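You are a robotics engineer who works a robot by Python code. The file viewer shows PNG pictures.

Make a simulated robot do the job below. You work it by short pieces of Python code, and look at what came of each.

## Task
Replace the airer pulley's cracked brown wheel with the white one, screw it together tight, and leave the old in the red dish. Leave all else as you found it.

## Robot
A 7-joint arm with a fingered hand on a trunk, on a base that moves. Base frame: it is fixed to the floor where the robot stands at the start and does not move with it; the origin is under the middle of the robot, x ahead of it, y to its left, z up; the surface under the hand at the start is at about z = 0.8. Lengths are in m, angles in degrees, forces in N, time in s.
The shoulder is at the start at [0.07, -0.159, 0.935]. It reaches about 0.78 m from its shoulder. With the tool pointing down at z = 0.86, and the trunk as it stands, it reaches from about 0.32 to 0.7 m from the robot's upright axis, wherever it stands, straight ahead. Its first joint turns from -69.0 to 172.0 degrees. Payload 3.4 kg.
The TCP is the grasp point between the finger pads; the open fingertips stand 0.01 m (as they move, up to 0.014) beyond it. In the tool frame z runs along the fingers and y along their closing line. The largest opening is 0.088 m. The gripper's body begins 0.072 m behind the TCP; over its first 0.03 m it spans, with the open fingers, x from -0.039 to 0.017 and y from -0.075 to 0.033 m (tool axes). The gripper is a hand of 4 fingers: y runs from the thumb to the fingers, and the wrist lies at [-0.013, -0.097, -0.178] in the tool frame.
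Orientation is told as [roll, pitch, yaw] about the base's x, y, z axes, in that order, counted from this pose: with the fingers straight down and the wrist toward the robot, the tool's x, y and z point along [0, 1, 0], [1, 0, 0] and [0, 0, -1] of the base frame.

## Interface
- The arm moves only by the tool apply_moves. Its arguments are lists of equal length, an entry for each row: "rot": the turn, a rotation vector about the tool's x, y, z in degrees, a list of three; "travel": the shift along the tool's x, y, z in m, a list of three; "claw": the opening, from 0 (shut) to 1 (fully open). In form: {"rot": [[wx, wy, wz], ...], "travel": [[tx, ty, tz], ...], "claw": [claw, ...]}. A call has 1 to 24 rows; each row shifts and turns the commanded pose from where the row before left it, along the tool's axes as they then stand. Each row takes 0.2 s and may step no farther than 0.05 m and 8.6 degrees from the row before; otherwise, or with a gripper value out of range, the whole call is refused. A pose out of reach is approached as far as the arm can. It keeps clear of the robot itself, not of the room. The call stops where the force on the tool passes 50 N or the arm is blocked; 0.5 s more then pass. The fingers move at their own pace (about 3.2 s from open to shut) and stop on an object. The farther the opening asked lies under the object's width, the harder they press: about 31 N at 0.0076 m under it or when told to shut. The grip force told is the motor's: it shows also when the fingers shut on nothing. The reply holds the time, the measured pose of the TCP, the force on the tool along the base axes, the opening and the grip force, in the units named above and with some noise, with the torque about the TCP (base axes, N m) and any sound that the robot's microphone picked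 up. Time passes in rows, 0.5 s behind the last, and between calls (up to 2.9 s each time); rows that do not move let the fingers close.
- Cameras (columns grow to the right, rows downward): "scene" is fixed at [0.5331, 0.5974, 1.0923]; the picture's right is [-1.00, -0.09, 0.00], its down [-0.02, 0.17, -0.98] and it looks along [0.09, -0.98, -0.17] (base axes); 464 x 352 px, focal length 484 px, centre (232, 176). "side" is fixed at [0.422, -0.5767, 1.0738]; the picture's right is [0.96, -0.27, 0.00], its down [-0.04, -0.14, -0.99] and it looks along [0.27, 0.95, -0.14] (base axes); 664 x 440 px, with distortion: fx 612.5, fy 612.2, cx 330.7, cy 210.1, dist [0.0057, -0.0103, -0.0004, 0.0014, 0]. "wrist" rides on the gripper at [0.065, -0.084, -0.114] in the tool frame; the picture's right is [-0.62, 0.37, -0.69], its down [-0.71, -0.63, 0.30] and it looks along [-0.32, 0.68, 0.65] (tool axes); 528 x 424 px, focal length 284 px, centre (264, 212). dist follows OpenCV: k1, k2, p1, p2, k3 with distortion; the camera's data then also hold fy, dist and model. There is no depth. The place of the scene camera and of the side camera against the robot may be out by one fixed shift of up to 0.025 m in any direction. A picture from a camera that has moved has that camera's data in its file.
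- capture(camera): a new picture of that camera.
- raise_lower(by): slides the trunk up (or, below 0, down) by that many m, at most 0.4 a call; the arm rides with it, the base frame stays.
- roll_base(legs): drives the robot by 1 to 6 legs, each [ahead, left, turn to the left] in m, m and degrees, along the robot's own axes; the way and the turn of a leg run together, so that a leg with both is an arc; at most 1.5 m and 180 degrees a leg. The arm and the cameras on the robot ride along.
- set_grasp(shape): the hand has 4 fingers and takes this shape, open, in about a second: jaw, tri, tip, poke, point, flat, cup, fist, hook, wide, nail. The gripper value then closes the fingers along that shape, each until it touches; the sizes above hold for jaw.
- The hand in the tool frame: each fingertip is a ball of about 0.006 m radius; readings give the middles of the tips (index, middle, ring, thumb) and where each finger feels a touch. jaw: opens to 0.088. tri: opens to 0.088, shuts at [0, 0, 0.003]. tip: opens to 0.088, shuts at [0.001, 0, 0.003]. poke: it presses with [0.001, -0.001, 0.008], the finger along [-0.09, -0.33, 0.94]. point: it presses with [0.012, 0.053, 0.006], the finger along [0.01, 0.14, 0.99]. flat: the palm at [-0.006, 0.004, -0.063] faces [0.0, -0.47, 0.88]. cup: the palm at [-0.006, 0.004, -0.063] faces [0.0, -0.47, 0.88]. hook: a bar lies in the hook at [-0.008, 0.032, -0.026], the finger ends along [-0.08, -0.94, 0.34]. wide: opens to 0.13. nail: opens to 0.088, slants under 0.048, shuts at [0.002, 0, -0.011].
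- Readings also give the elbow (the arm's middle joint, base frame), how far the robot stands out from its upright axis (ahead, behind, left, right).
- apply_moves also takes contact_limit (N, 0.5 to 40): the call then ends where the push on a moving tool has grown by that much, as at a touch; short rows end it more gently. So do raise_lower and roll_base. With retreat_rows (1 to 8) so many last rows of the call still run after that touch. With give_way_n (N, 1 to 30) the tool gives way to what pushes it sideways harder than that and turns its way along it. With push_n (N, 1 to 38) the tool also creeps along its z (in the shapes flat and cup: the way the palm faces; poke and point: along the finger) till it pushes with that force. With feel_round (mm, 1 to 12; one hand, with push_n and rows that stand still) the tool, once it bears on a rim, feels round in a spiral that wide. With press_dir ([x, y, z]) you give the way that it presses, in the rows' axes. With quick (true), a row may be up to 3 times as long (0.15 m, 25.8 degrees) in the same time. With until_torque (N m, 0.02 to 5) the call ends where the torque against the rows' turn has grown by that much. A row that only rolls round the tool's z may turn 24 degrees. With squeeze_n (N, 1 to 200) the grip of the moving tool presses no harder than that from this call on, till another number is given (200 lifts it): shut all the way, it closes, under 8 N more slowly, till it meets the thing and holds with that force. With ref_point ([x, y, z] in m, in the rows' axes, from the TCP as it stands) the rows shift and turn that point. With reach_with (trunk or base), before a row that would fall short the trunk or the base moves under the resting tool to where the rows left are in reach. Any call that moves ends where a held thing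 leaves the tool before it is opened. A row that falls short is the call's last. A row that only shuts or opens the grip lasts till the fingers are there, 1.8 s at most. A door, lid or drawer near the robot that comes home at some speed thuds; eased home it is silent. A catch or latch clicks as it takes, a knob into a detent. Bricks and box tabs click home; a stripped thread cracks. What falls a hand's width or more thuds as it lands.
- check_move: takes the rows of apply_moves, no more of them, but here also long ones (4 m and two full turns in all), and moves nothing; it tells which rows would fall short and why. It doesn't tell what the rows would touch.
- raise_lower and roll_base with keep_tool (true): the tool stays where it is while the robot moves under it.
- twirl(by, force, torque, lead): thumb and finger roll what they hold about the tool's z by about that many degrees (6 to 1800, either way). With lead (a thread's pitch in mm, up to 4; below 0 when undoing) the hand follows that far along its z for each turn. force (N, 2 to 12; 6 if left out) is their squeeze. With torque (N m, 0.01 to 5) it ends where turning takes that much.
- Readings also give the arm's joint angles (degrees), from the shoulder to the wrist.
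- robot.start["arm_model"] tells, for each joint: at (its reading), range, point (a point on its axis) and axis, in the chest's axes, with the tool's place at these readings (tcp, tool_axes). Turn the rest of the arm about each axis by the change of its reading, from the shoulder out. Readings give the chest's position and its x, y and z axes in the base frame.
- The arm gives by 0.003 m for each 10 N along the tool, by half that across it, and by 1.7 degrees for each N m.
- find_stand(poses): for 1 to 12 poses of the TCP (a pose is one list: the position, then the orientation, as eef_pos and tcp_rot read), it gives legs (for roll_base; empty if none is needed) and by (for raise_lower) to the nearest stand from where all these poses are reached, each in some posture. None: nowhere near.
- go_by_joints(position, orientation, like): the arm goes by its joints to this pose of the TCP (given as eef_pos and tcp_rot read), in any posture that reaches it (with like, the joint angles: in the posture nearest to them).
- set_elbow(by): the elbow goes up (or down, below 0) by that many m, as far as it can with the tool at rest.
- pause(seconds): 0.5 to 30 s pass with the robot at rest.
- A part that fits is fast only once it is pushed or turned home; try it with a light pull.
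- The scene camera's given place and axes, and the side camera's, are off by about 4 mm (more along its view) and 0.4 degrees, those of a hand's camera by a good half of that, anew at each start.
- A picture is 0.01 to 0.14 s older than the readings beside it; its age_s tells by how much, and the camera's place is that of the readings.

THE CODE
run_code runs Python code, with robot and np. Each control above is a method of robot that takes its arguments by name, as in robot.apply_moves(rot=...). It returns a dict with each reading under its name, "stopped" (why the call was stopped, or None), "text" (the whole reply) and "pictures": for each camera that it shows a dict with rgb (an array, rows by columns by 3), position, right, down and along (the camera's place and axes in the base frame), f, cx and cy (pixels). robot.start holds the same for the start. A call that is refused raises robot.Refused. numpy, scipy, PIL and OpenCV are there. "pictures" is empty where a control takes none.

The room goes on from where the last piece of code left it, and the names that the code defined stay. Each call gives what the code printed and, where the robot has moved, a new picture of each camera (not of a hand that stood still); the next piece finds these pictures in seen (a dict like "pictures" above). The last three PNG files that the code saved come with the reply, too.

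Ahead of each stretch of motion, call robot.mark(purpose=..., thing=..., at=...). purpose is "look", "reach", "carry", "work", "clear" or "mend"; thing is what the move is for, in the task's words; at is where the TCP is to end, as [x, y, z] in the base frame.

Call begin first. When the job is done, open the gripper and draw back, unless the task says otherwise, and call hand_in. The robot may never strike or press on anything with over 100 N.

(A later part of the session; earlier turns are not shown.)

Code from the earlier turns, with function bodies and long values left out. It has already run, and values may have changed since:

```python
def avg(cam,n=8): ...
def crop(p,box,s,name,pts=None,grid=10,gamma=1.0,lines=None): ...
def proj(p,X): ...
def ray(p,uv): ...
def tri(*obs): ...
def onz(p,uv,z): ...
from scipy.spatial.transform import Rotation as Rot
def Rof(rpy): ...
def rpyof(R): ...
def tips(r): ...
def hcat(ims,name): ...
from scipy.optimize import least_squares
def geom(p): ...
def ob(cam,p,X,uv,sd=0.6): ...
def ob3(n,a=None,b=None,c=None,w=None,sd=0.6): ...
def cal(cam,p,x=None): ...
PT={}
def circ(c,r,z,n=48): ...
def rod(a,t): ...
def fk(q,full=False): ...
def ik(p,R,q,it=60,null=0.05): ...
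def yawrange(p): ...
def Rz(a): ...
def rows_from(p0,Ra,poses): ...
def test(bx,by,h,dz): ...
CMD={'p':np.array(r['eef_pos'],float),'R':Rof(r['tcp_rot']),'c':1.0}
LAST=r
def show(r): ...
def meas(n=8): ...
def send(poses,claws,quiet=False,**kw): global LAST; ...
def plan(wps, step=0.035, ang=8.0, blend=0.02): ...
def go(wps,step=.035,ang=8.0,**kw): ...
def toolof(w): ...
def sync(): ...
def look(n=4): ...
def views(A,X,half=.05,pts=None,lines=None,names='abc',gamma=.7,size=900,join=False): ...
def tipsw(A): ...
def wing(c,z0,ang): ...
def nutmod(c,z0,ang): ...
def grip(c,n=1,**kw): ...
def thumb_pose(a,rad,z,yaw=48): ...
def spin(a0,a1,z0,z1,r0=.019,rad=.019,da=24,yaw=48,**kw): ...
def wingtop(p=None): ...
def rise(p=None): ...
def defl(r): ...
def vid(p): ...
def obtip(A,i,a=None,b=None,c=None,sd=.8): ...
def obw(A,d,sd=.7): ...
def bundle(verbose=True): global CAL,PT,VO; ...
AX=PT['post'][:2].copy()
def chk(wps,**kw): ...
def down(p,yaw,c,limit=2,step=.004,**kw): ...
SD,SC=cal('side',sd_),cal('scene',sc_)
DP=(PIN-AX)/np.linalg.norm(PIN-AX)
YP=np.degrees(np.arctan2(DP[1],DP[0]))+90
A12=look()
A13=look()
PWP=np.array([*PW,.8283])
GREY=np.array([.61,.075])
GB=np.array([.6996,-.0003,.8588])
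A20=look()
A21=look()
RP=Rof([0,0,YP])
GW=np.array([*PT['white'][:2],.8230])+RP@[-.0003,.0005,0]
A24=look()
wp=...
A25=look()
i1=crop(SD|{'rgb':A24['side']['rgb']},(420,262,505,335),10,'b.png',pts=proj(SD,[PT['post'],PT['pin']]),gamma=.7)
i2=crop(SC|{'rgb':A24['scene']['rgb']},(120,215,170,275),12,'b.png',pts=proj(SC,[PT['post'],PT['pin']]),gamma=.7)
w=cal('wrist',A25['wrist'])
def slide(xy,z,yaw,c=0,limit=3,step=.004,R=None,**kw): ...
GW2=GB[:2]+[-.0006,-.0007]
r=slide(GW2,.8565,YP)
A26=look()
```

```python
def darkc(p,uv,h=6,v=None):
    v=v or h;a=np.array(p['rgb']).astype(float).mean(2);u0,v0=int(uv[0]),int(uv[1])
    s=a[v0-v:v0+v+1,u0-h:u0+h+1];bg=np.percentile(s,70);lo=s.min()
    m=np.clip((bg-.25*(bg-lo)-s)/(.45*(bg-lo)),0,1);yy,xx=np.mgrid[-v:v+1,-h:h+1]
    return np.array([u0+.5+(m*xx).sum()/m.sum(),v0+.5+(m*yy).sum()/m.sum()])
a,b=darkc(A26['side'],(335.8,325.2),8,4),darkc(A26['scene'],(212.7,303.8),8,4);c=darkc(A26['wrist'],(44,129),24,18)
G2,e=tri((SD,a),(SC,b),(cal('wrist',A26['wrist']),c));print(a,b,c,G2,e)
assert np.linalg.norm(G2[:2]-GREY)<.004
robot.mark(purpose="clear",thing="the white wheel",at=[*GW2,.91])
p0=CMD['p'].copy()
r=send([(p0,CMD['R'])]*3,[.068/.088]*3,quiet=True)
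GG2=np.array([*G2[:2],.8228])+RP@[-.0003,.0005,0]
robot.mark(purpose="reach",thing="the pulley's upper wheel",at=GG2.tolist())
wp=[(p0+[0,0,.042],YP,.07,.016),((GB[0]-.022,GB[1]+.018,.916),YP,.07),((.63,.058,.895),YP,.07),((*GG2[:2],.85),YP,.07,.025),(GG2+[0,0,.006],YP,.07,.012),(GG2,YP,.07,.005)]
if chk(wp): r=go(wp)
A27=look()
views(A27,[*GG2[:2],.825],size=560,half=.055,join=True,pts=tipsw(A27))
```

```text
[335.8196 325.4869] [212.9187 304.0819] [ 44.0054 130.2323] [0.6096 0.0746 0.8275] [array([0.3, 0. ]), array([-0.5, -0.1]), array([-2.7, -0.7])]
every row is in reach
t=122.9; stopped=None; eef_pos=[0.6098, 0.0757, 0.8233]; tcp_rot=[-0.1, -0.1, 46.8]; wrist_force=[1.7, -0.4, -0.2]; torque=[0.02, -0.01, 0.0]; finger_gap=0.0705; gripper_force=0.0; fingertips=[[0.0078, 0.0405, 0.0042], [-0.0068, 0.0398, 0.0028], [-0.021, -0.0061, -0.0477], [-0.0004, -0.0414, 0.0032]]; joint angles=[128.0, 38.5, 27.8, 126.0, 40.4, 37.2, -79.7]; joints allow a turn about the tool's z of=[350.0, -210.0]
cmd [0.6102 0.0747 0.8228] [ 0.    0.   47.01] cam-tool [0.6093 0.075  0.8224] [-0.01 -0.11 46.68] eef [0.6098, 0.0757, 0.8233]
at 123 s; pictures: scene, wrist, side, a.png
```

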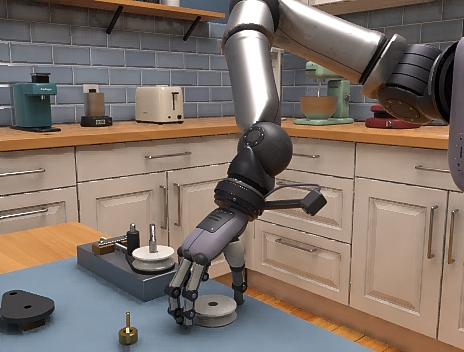

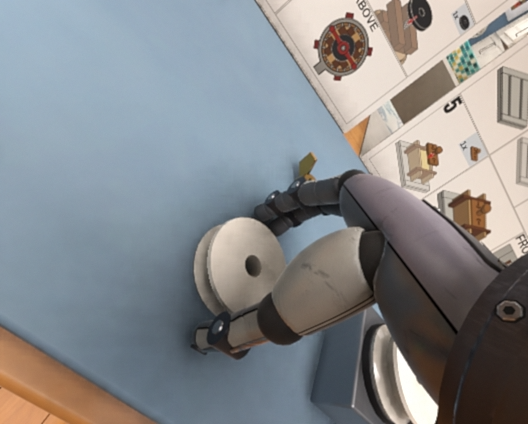

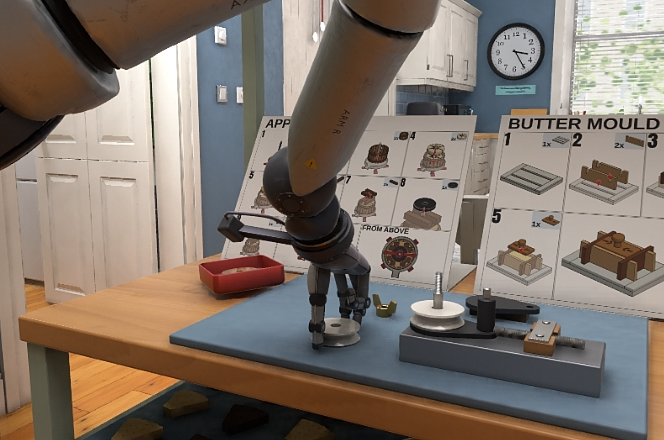

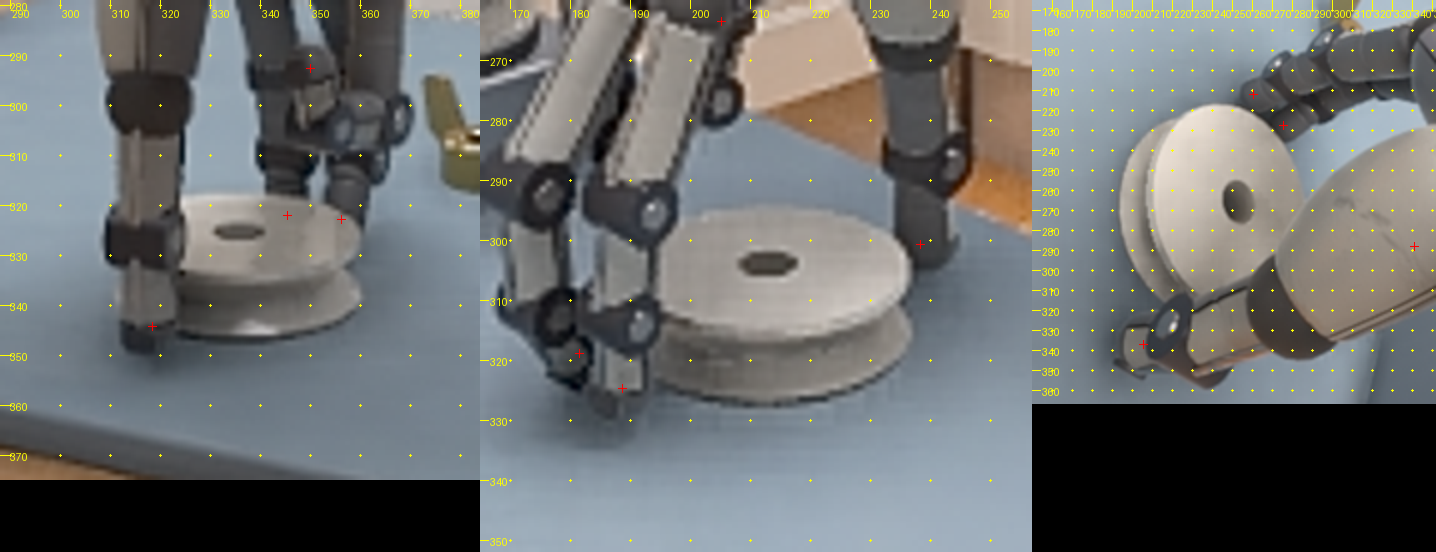

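```python
r=grip(0,squeeze_n=9)
robot.mark(purpose="carry",thing="the pulley's upper wheel",at=[*GW2,.874])
wp=[(GG2+[0,0,.025],YP,0,.012),((.622,.065,.895),YP,0),((.672,.022,.925),YP,0),((*GW2,.921),YP,0,.018),((*GW2,.917),YP,0,.006)]
if .04<r['finger_gap']<.058 and chk(wp): r=go(wp,step=.028)
A28=look()
views(A28,[*AX,.905],size=620,half=.04,join=True)
hcat([crop(A['wrist'],(160,205,300,320),5,'b.png',gamma=.6) for A in (A25,A28)],'b.png')
for A in (A25,A28): print(darkc(A['scene'],(151,209.7),7,3),darkc(A['wrist'],(253,264),14,16))
```

```text
t=124.7; stopped=None; eef_pos=[0.6098, 0.0755, 0.823]; tcp_rot=[-0.1, 0.0, 46.7]; wrist_force=[0.1, -0.2, -0.4]; torque=[-0.03, -0.01, -0.01]; finger_gap=0.0489; gripper_force=8.7; fingertips=[[0.0071, 0.0291, 0.0028], [-0.0074, 0.0295, 0.0032], [-0.0208, -0.0062, -0.0505], [0.0007, -0.0331, 0.0026]]; joint angles=[127.9, 38.6, 27.8, 126.0, 40.4, 37.2, -79.6]; mean force=[-0.05, 0.1, 0.11]; touch=[[0.006, 0.0252, 0.0038], [-0.0059, 0.0251, 0.0022], None, [-0.0012, -0.0291, 0.0028]]; joints allow a turn about the tool's z of=[350.0, -210.0]
every row is in reach
t=127.5; stopped=None; eef_pos=[0.6983, 0.0001, 0.9169]; tcp_rot=[-0.1, 0.0, 46.7]; wrist_force=[0.4, 0.3, -1.1]; torque=[-0.01, -0.03, 0.0]; finger_gap=0.049; gripper_force=9.4; fingertips=[[0.0071, 0.0291, 0.0028], [-0.0074, 0.0295, 0.0032], [-0.0207, -0.0039, -0.0548], [0.0007, -0.0331, 0.0026]]; joint angles=[157.1, 40.4, 3.9, 118.7, 91.2, 17.0, -133.9]; touch=[[0.0062, 0.0254, 0.0023], [-0.0061, 0.0251, 0.004], None, [-0.0012, -0.0293, 0.0033]]; joints allow a turn about the tool's z of=[0.0, 0.0]
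cmd [ 0.699 -0.001  0.917] [ 0.    0.   47.01] cam-tool [ 0.6992 -0.001   0.9164] [-0.09 -0.16 46.67] eef [0.6983, 0.0001, 0.9169]
[150.9217 209.9643] [252.8986 265.0077]
[152.9908 209.1026] [253.3254 267.2093]
at 128 s; pictures: scene, wrist, side, a.png, b.png
```

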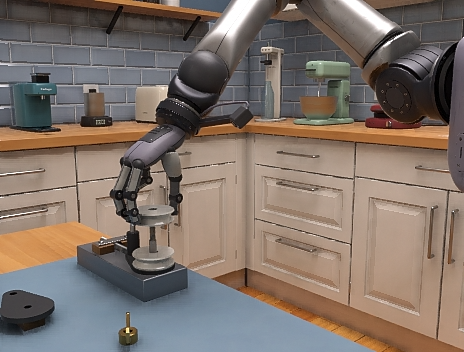

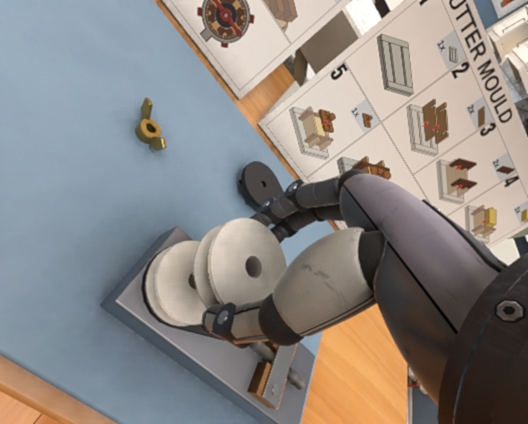

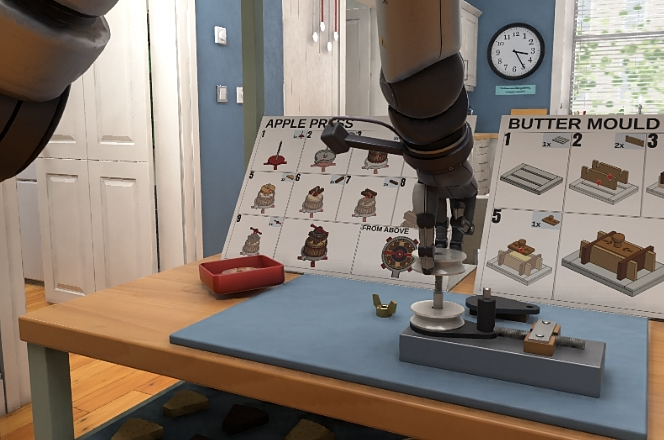

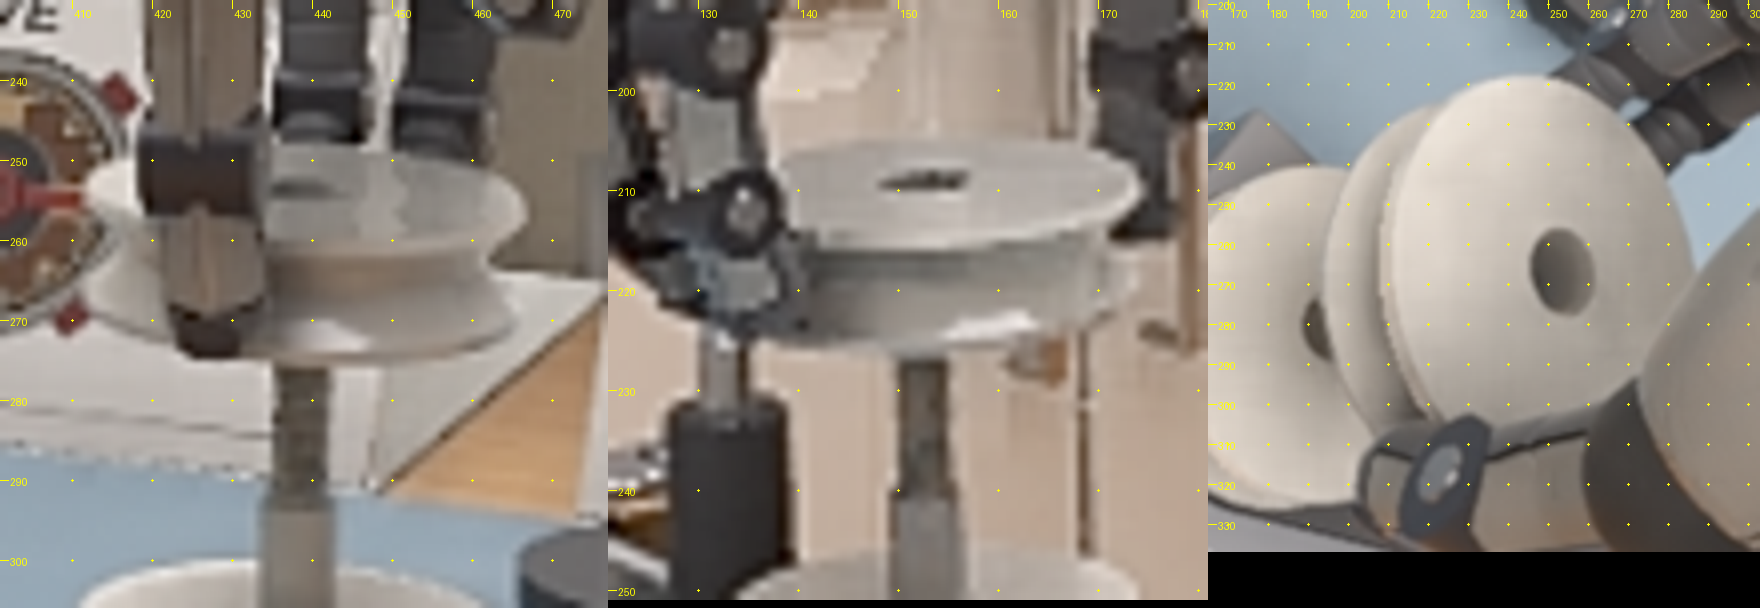

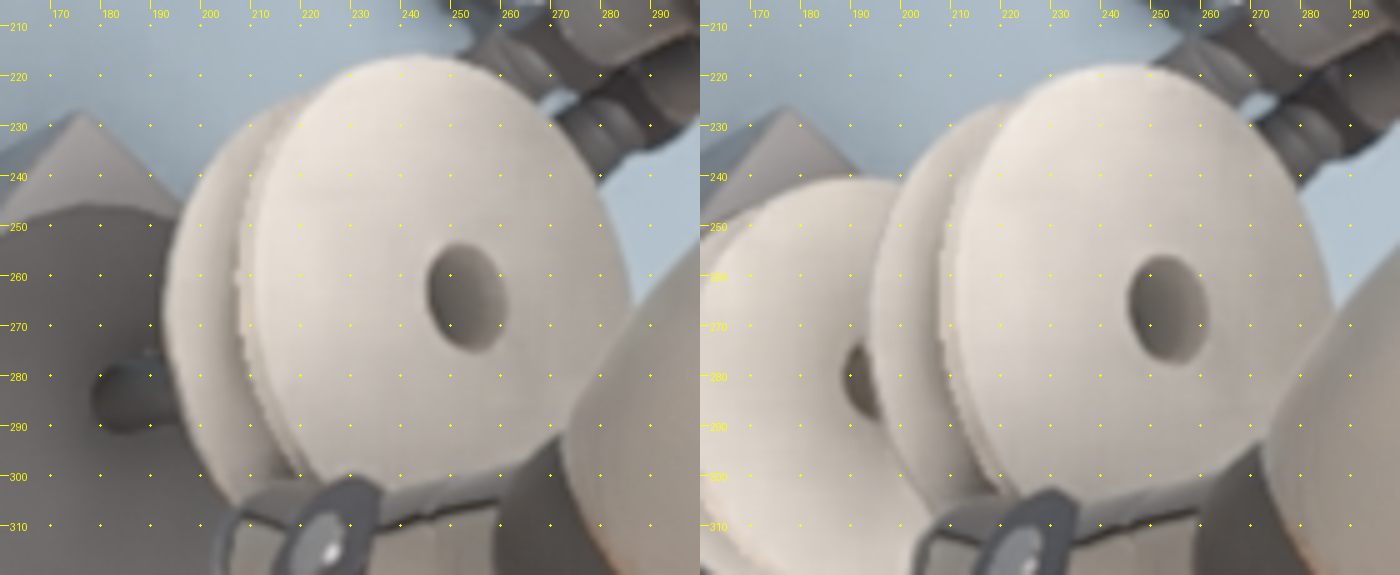

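```python
GW3=GW2+[.0008,.0012]
r=slide(GW3,.872,YP)
A29=look()
views(A29,[*AX,CMD['p'][2]],size=620,half=.045,join=True)
i1=crop(A29['scene'],(0,280,60,340),10,'b.png',gamma=.6);i2=crop(A29['side'],(460,285,545,325),10,'b.png',gamma=.6);hcat([i1,i2],'b.png')
```

```text
t=130.9; stopped=stopped in row 13: the force on the tool changed by as much as was asked; the commanded pose now lies on the row's line, as far along as the tool got; eef_pos=[0.6981, 0.0006, 0.8752]; tcp_rot=[-0.1, 0.0, 46.7]; wrist_force=[0.3, -1.0, -0.2]; torque=[0.0, 0.05, 0.0]; finger_gap=0.0488; gripper_force=9.3; fingertips=[[0.0071, 0.0291, 0.0028], [-0.0074, 0.0295, 0.0032], [-0.0214, -0.0031, -0.0552], [0.0007, -0.0331, 0.0026]]; joint angles=[148.8, 43.8, 6.7, 118.2, 69.1, 17.4, -115.8]; touch=[[0.0056, 0.0246, 0.0026], [-0.006, 0.0248, 0.0034], None, [-0.0015, -0.0293, 0.0028]]; joints allow a turn about the tool's z of=[360.0, 0.0]; stopped in row 13=the force on the tool changed by as much as was asked; the commanded pose now lies on the row's line, as far along as the tool got
cmd [0.6998 0.0002 0.8752] [ 0.    0.   47.01] cam-tool [0.6989 0.0018 0.8745] [ 0.03 -0.04 46.78] eef [0.6981, 0.0006, 0.8752]
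at 131 s; pictures: scene, wrist, side, a.png, b.png
```

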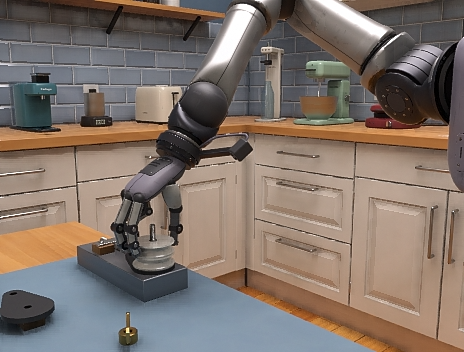

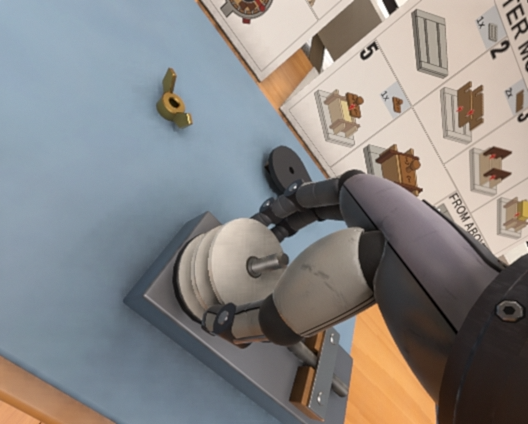

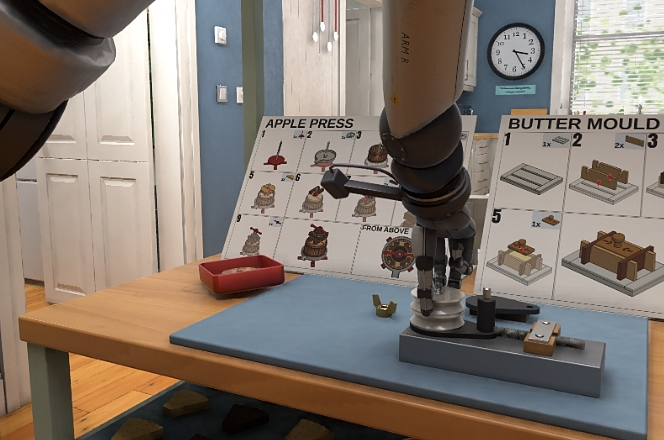

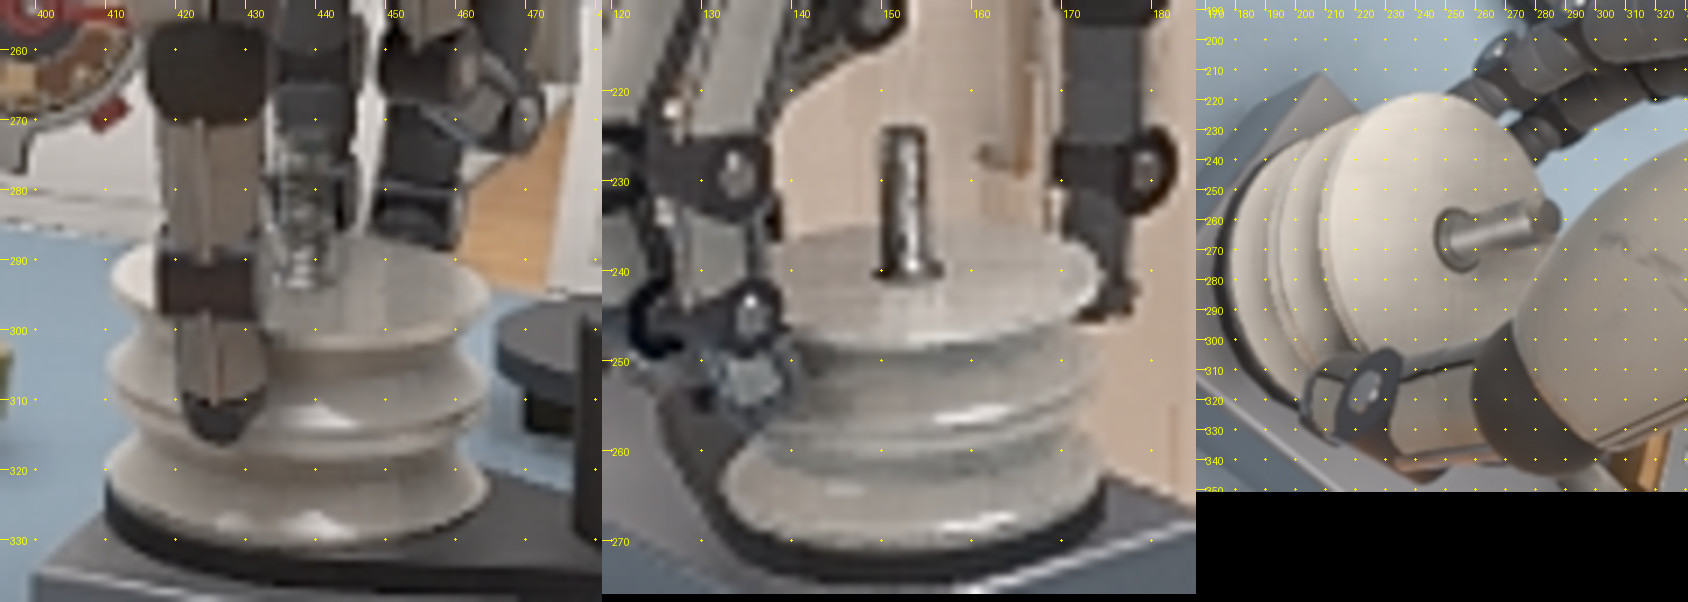

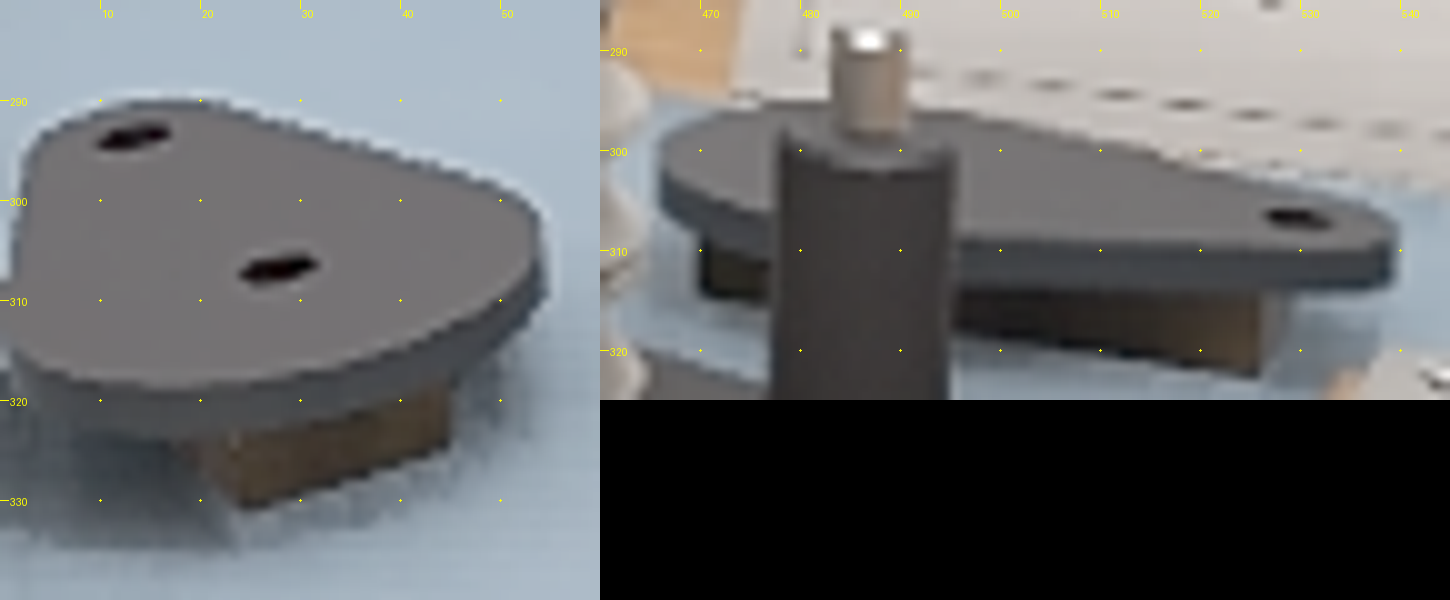

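```python
H2,e=tri((SD,darkc(A29['side'],(529.5,306.7),5,2)),(SC,darkc(A29['scene'],(13.3,293.5),6,3)));print(H2,e)
H1=onz(SC,darkc(A29['scene'],(27.8,306.8),7,4),H2[2]);print(H1,np.linalg.norm(H2-H1),np.degrees(np.arctan2(*(H2-H1)[1::-1])))
print('expected',PWP[:2]-.007*DP)
d=(H2-H1)[:2]/np.linalg.norm(H2-H1);Y2=np.degrees(np.arctan2(d[1],d[0]))+90
GP2=np.array([*(H1[:2]+.010*d),.8292])+RP@[0,.0008,0]+[.0007,0,0];print(GP2,Y2)
assert np.linalg.norm(GP2-PWP)<.007 and abs(Y2-YP)<4
robot.mark(purpose="clear",thing="the pulley's upper wheel",at=[*GW3,.91])
p0=CMD['p'].copy()
r=send([(p0,CMD['R'])]*3,[.068/.088]*3,quiet=True)
robot.mark(purpose="reach",thing="the pulley's top plate",at=GP2.tolist())
wp=[((*p0[:2],.908),YP,.07,.016),((p0[0]+.02,p0[1]+.015,.922),YP,.07),((.79,.07,.90),YP,.07),(GP2+[0,0,.025],Y2,.07,.025),(GP2+[0,0,.006],Y2,.068,.012),(GP2,Y2,.066,.005)]
if chk(wp): r=go(wp)
A30=look()
views(A30,[*GP2[:2],.828],size=620,half=.055,join=True,pts=np.vstack([tipsw(A30),H1,H2]))
i1=crop(A30['side'],(400,262,505,345),8,'b.png',gamma=.7);i2=crop(A30['scene'],(118,215,180,280),10,'b.png',gamma=.7);hcat([i1,i2],'b.png')
```

```text
[0.8563 0.0712 0.8294] [array([-0.1,  0.2]), array([-0.1, -0.1])]
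[0.8197 0.1053 0.8294] 0.050080615715616866 -42.969515479803704
expected [0.8215 0.1051]
[0.8282 0.0991 0.8292] 47.03048452019629
every row is in reach
t=135.3; stopped=None; eef_pos=[0.8285, 0.1008, 0.8285]; tcp_rot=[-0.1, 0.0, 46.8]; wrist_force=[0.2, -0.2, -0.3]; torque=[-0.01, -0.02, -0.01]; finger_gap=0.0662; gripper_force=0.1; fingertips=[[0.0077, 0.0389, 0.0033], [-0.0071, 0.0393, 0.0032], [-0.0213, -0.0055, -0.0452], [0.0004, -0.0392, 0.0033]]; joint angles=[109.5, 33.0, 35.4, 68.7, 117.0, 22.2, -167.6]; joints allow a turn about the tool's z of=[90.0, 0.0]
cmd [0.8282 0.0991 0.8292] [ 0.    0.   47.03] cam-tool [0.8296 0.0994 0.8269] [-0.13 -0.02 46.72] eef [0.8285, 0.1008, 0.8285]
at 135 s; pictures: scene, wrist, side, a.png, b.png
```

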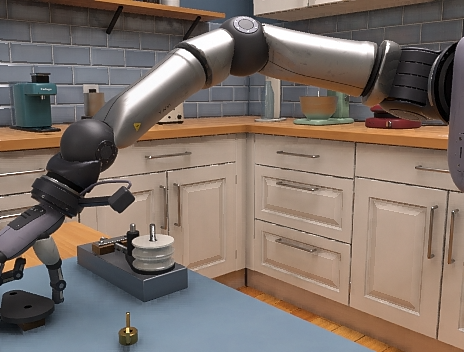

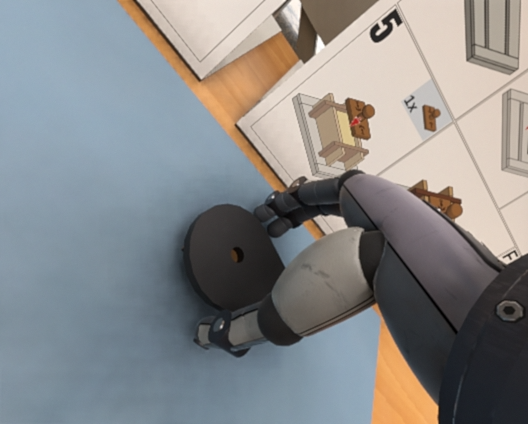

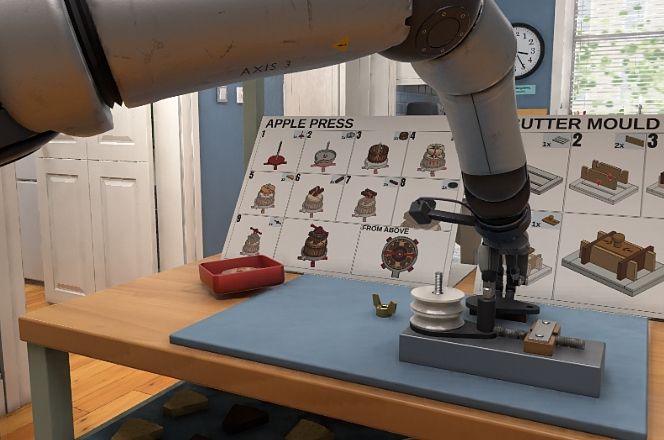

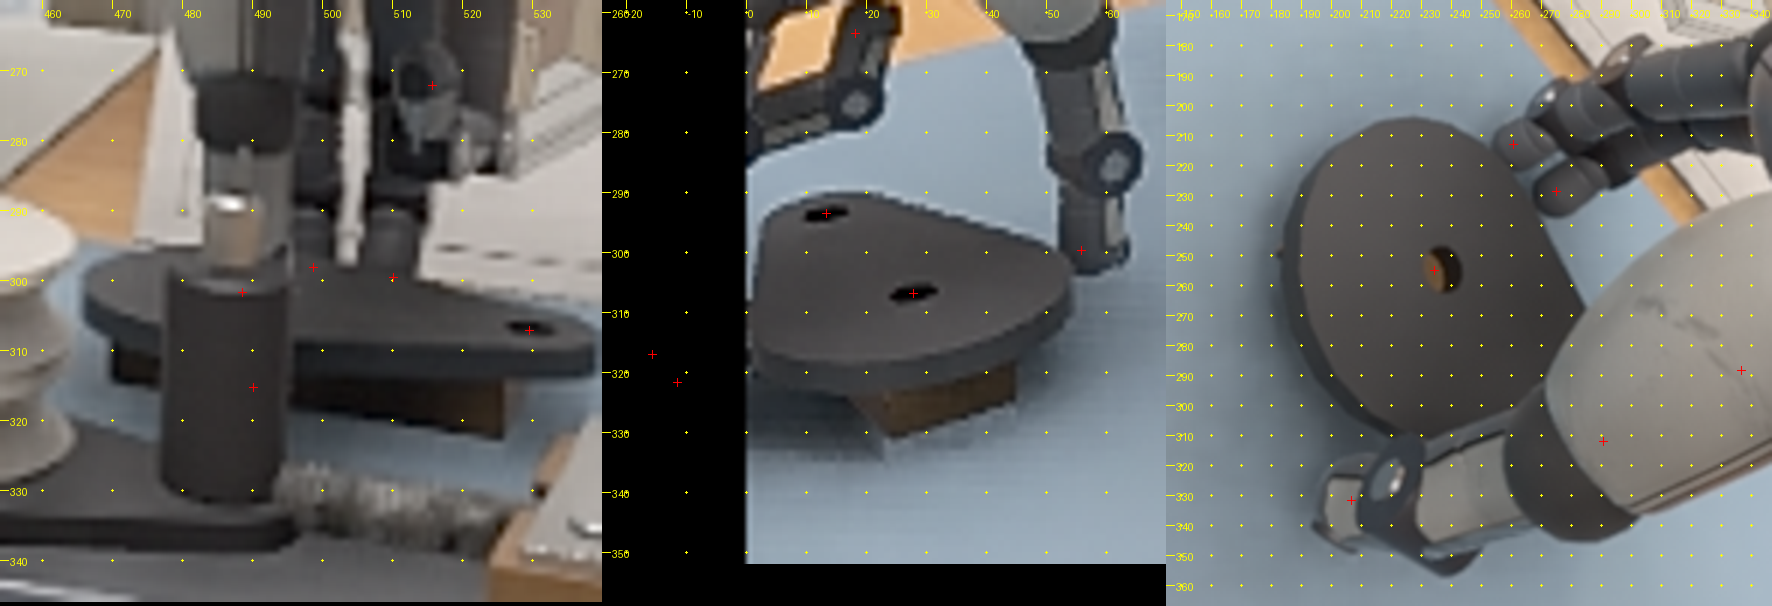

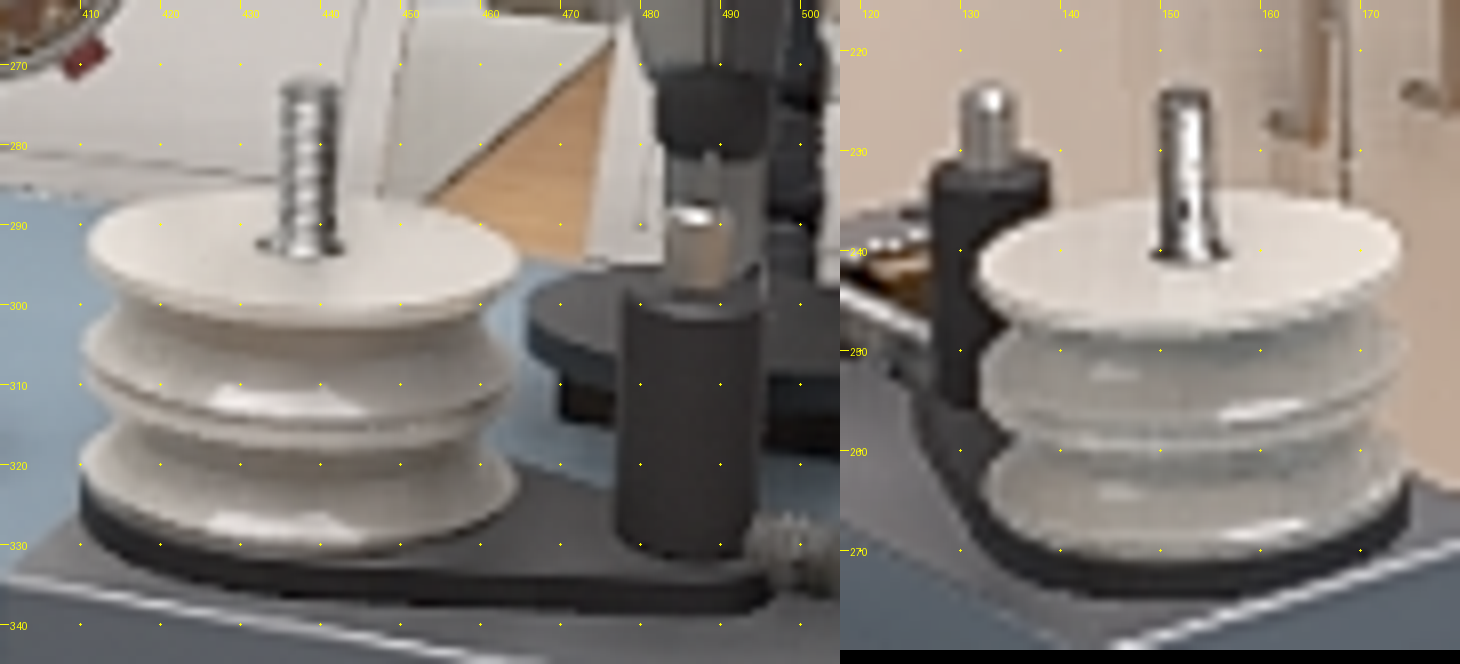

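```python
r=send([(GP2+[0,0,.0012],CMD['R'])]*2,[.062/.088,0],squeeze_n=12)
A31=look()
GP3=np.array([.6996,-.0003])+.009*DP
robot.mark(purpose="carry",thing="the pulley's top plate",at=[*GP3,.886])
p0=CMD['p'].copy()
wp=[(p0+[0,0,.025],YP,0,.01),((.795,.073,.90),YP,0),((GP3[0]+.025,GP3[1]+.02,.922),YP,0),((*GP3,.917),YP,0,.016),((*GP3,.9125),YP,0,.005)]
if .04<r['finger_gap']<.058 and chk(wp): r=go(wp,step=.028)
A32=look(6)
views(A32,[.713,-.012,.9],size=900,half=.055,gamma=.55)
```

```text
t=138.3; stopped=None; eef_pos=[0.8277, 0.0994, 0.8295]; tcp_rot=[-0.1, 0.0, 46.8]; wrist_force=[0.0, -0.2, -0.4]; torque=[0.06, -0.02, 0.02]; finger_gap=0.0462; gripper_force=11.4; fingertips=[[0.0085, 0.031, 0.0033], [-0.0069, 0.026, 0.003], [-0.0218, -0.0035, -0.0552], [-0.0004, -0.0319, 0.0026]]; joint angles=[109.8, 33.1, 35.2, 69.0, 116.8, 22.3, -167.3]; touch=[[0.0087, 0.0257, 0.003], [-0.0063, 0.0224, 0.0035], None, [-0.0002, -0.0284, 0.0019]]; joints allow a turn about the tool's z of=[100.0, 0.0]
cmd [0.8282 0.0991 0.8304] [ 0.    0.   47.03] cam-tool [0.8291 0.0979 0.8297] [-0.13 -0.11 46.74] eef [0.8277, 0.0994, 0.8295]
every row is in reach
t=141.9; stopped=None; eef_pos=[0.7048, -0.0071, 0.9119]; tcp_rot=[-0.1, 0.0, 46.7]; wrist_force=[0.6, 0.1, -0.8]; torque=[0.02, 0.01, -0.01]; finger_gap=0.0461; gripper_force=12.0; fingertips=[[0.0085, 0.031, 0.0033], [-0.0069, 0.026, 0.003], [-0.0218, -0.0035, -0.0552], [-0.0004, -0.0319, 0.0026]]; joint angles=[156.1, 45.5, 5.7, 117.6, 89.2, 20.4, -136.2]; touch=[[0.0088, 0.0256, 0.0038], [-0.0058, 0.0223, 0.0039], None, [0.0005, -0.0282, 0.0026]]; joints allow a turn about the tool's z of=[0.0, 0.0]
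cmd [ 0.7062 -0.0064  0.9125] [ 0.    0.   47.01] cam-tool [ 0.7057 -0.0069  0.9127] [ 0.02 -0.14 46.74] eef [0.7048, -0.0071, 0.9119]
at 142 s; pictures: scene, wrist, side, a.png, b.png, c.png
```

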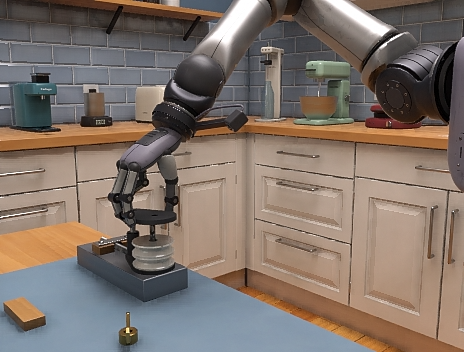

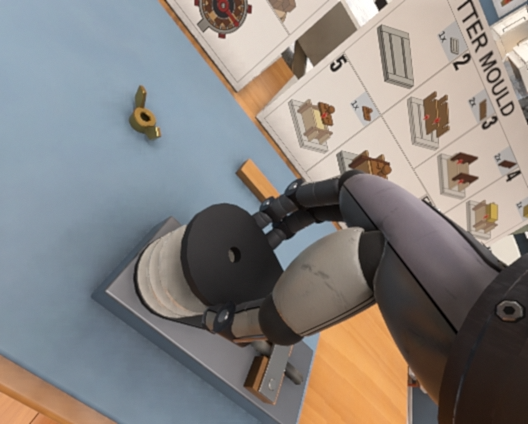

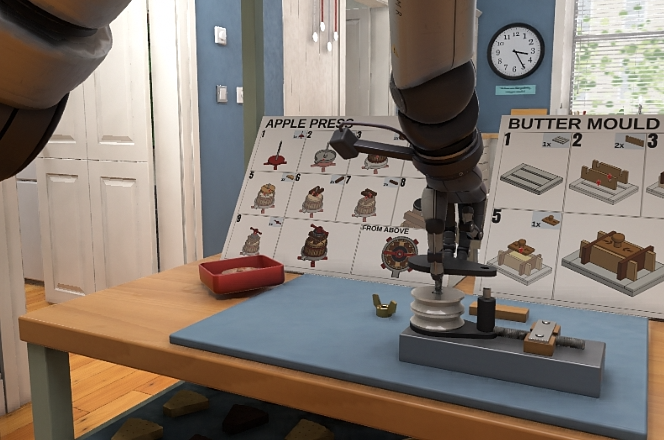

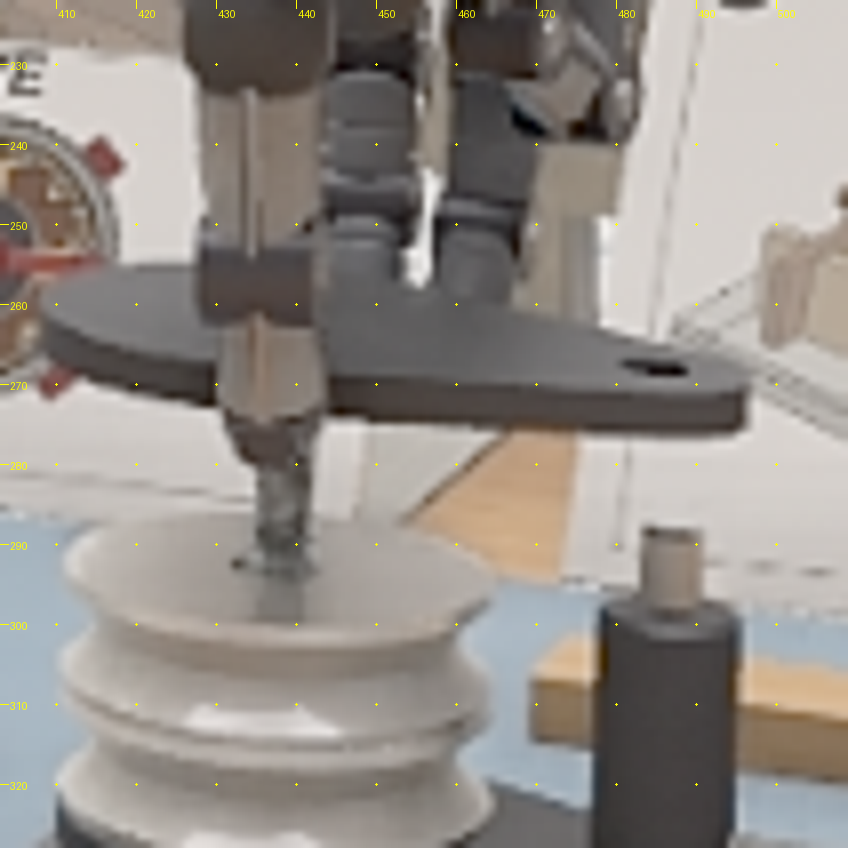

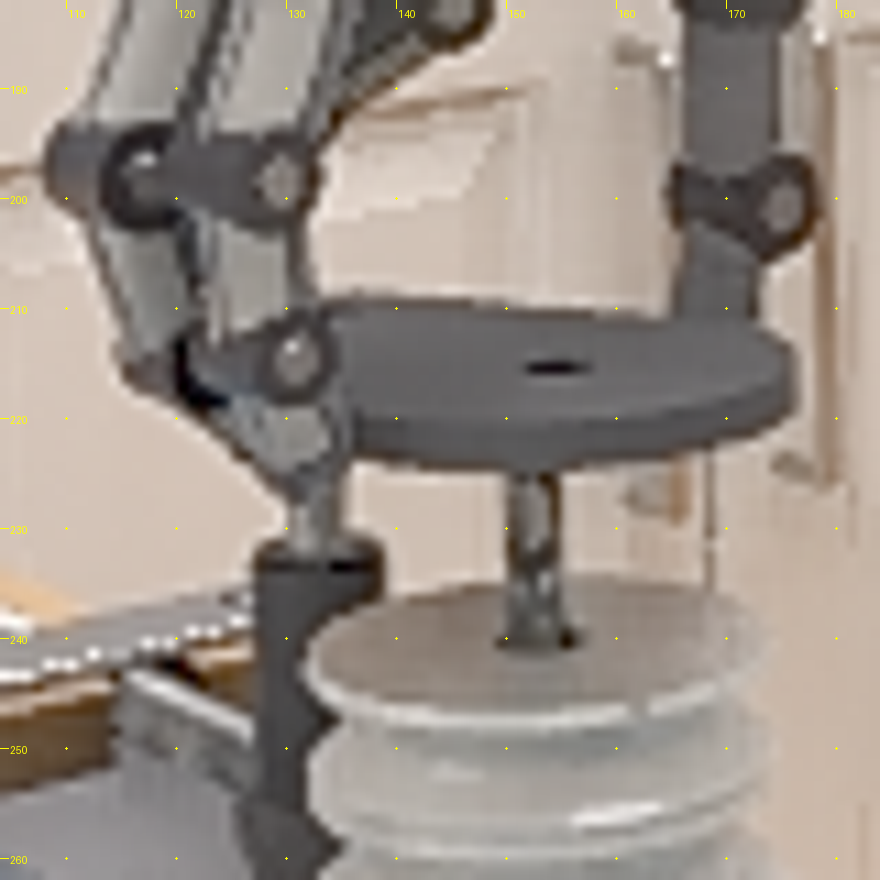

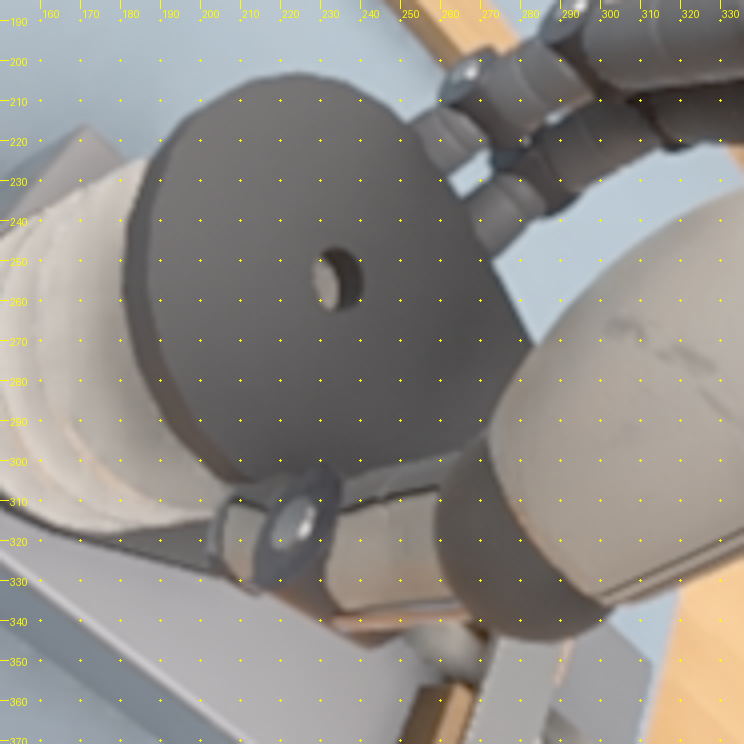

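```python
from scipy.ndimage import map_coordinates,gaussian_filter
def tear(Rb=.028,rs=.0115,d=.05):
    al=np.arccos((Rb-rs)/d)
    a=np.linspace(al,2*np.pi-al,50);big=np.stack([Rb*np.cos(a),Rb*np.sin(a)],1)
    a=np.linspace(-al,al,14);sm=np.stack([d+rs*np.cos(a),rs*np.sin(a)],1)
    u=np.linspace(0,1,22)[1:-1,None]
    return np.vstack([big,big[-1]+u*(sm[0]-big[-1]),sm,sm[-1]+u*(big[0]-sm[-1])])
def plate_pts(campos_local,Rb=.028,rs=.0115):
    o=tear(Rb,rs);t=np.roll(o,-1,0)-np.roll(o,1,0);t/=np.linalg.norm(t,axis=1)[:,None];n=np.stack([t[:,1],-t[:,0]],1)
    front=((campos_local[:2]-o)*n).sum(1)>0
    X=np.c_[o,np.where(front,-.006,0)];return X,np.c_[t,0*t[:,0]],np.c_[n,0*t[:,0]]
def edge_meas(p,Xw,Tw,Nw,rng=3,mincon=25,dark=95):
    g=np.array(p['rgb']).astype(float).mean(2)
    uv=proj(p,Xw);t=proj(p,Xw+1e-4*Tw)-uv;t/=np.linalg.norm(t,axis=1)[:,None];n=np.stack([t[:,1],-t[:,0]],1)
    n*=np.sign(((proj(p,Xw+1e-4*Nw)-uv)*n).sum(1))[:,None]
    s=np.arange(-rng-2,rng+2.01,.1);out=[]
    for i in range(len(uv)):
        q=uv[i]+s[:,None]*n[i]-.5;v=map_coordinates(g,[q[:,1],q[:,0]],order=1)
        dv=v[20:]-v[:-20];dv=dv[10:-10];k=np.argmax(dv)+20
        lo,hi=v[k-20:k-12].mean(),v[k+12:k+20].mean()
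        if hi-lo<mincon or lo>dark or k in(20,len(s)-21):continue
        seg=np.clip((v[k-12:k+13]-lo)/(hi-lo),0,1);e=s[k+12]+.05-seg.sum()*.1
        out.append((i,uv[i]+e*n[i],n[i]))
    return out
def poseM(x): return x[:3],Rot.from_euler('xyz',x[3:6],degrees=True).as_matrix()
def inrect(uv,rs): return any(r[0]<=uv[0]<=r[2] and r[1]<=uv[1]<=r[3] for r in rs)
def fitplate(A,x0,masks,name=None,Rb=.0283,rs=.0118):
    x=np.r_[x0,0,0,0];cams={c:cal(c,A[c]) for c in masks}
    for it,rng in enumerate([3,2,1.5,1.5]):
        t,R=poseM(x);M=[]
        for c,p in cams.items():
            off=x[6:9] if c=='wrist' else 0
            X,Tn,Nn=plate_pts(R.T@(p['position']-t),Rb,rs)
            m=[k for k in edge_meas(p,X@R.T+t-off,Tn@R.T,Nn@R.T,rng) if not inrect(k[1],masks[c])]
            M.append((c,X[[k[0] for k in m]],np.array([k[1] for k in m]),np.array([k[2] for k in m])))
        def f(x):
            t,R=poseM(x)
            return np.concatenate([((proj(cams[c],X@R.T+t-(x[6:9] if c=='wrist' else 0))-uv)*n).sum(1) for c,X,uv,n in M]+[x[6:9]/.003])
        s=least_squares(f,x,loss='soft_l1',f_scale=.3,x_scale=[.001]*3+[1]*3+[.001]*3);x=s.x
    t,R=poseM(x);print('H1',t,'rpy',x[3:6].round(2),'H2',t+R@[.05,0,0],'wristoff',x[6:9],'n',[len(m[1]) for m in M],'med',np.median(np.abs(s.fun)).round(2))
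    if name:
        bx={'side':((400,245,505,310),6),'scene':((118,200,185,255),8),'wrist':((170,195,300,320),4)}
        ims=[]
        for c,X,uv,n in M:
            Xa=plate_pts(R.T@(cams[c]['position']-t),Rb,rs)[0]
            ims.append(crop(cams[c],*bx[c],name,pts=uv,gamma=.6,lines=[proj(cams[c],Xa@R.T+t-(x[6:9] if c=='wrist' else 0))]))
        hcat(ims,name)
    return x
mw=[(200,295,400,424),(262,272,400,424),(283,225,400,424)]
xs=fitplate(A12,[.699,0,.8858,0,0,-43],{'side':[(424,200,441,310),(476,280,497,310)],'scene':[(100,200,135,260),(147,220,157,232)],'wrist':[(190,305,400,424),(255,272,400,424)]},'a.png')
xs2=fitplate(A13,[.699,0,.8858,0,0,-43],{'side':[(425,200,444,310),(444,200,467,290),(476,280,497,310)],'scene':[(100,200,137,260),(147,220,157,232),(164,200,174,232)],'wrist':mw})
mk={'side':[(427,200,445,310),(444,200,468,264)],'scene':[(100,200,137,260),(149,220,156,232),(164,200,174,213)],'wrist':mw}
xn=fitplate(A32,[.6957,.001,.9125,0,3,-43],mk,'b.png')
```

```text
H1 [ 0.6989 -0.0006  0.8857] rpy [  0.38  -0.61 -41.79] H2 [ 0.7362 -0.0339  0.8862] wristoff [-0.0022 -0.0002 -0.0008] n [64, 59, 54] med 0.13
H1 [ 0.6985 -0.0008  0.8857] rpy [  0.6   -0.31 -41.88] H2 [ 0.7357 -0.0341  0.886 ] wristoff [-0.0015  0.0007 -0.0006] n [51, 47, 43] med 0.13
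H1 [ 0.6953 -0.0004  0.9133] rpy [  0.43   2.27 -41.18] H2 [ 0.7329 -0.0333  0.9113] wristoff [-0.0014  0.     -0.0009] n [58, 53, 48] med 0.12
at 142 s; pictures: a.png, b.png
```

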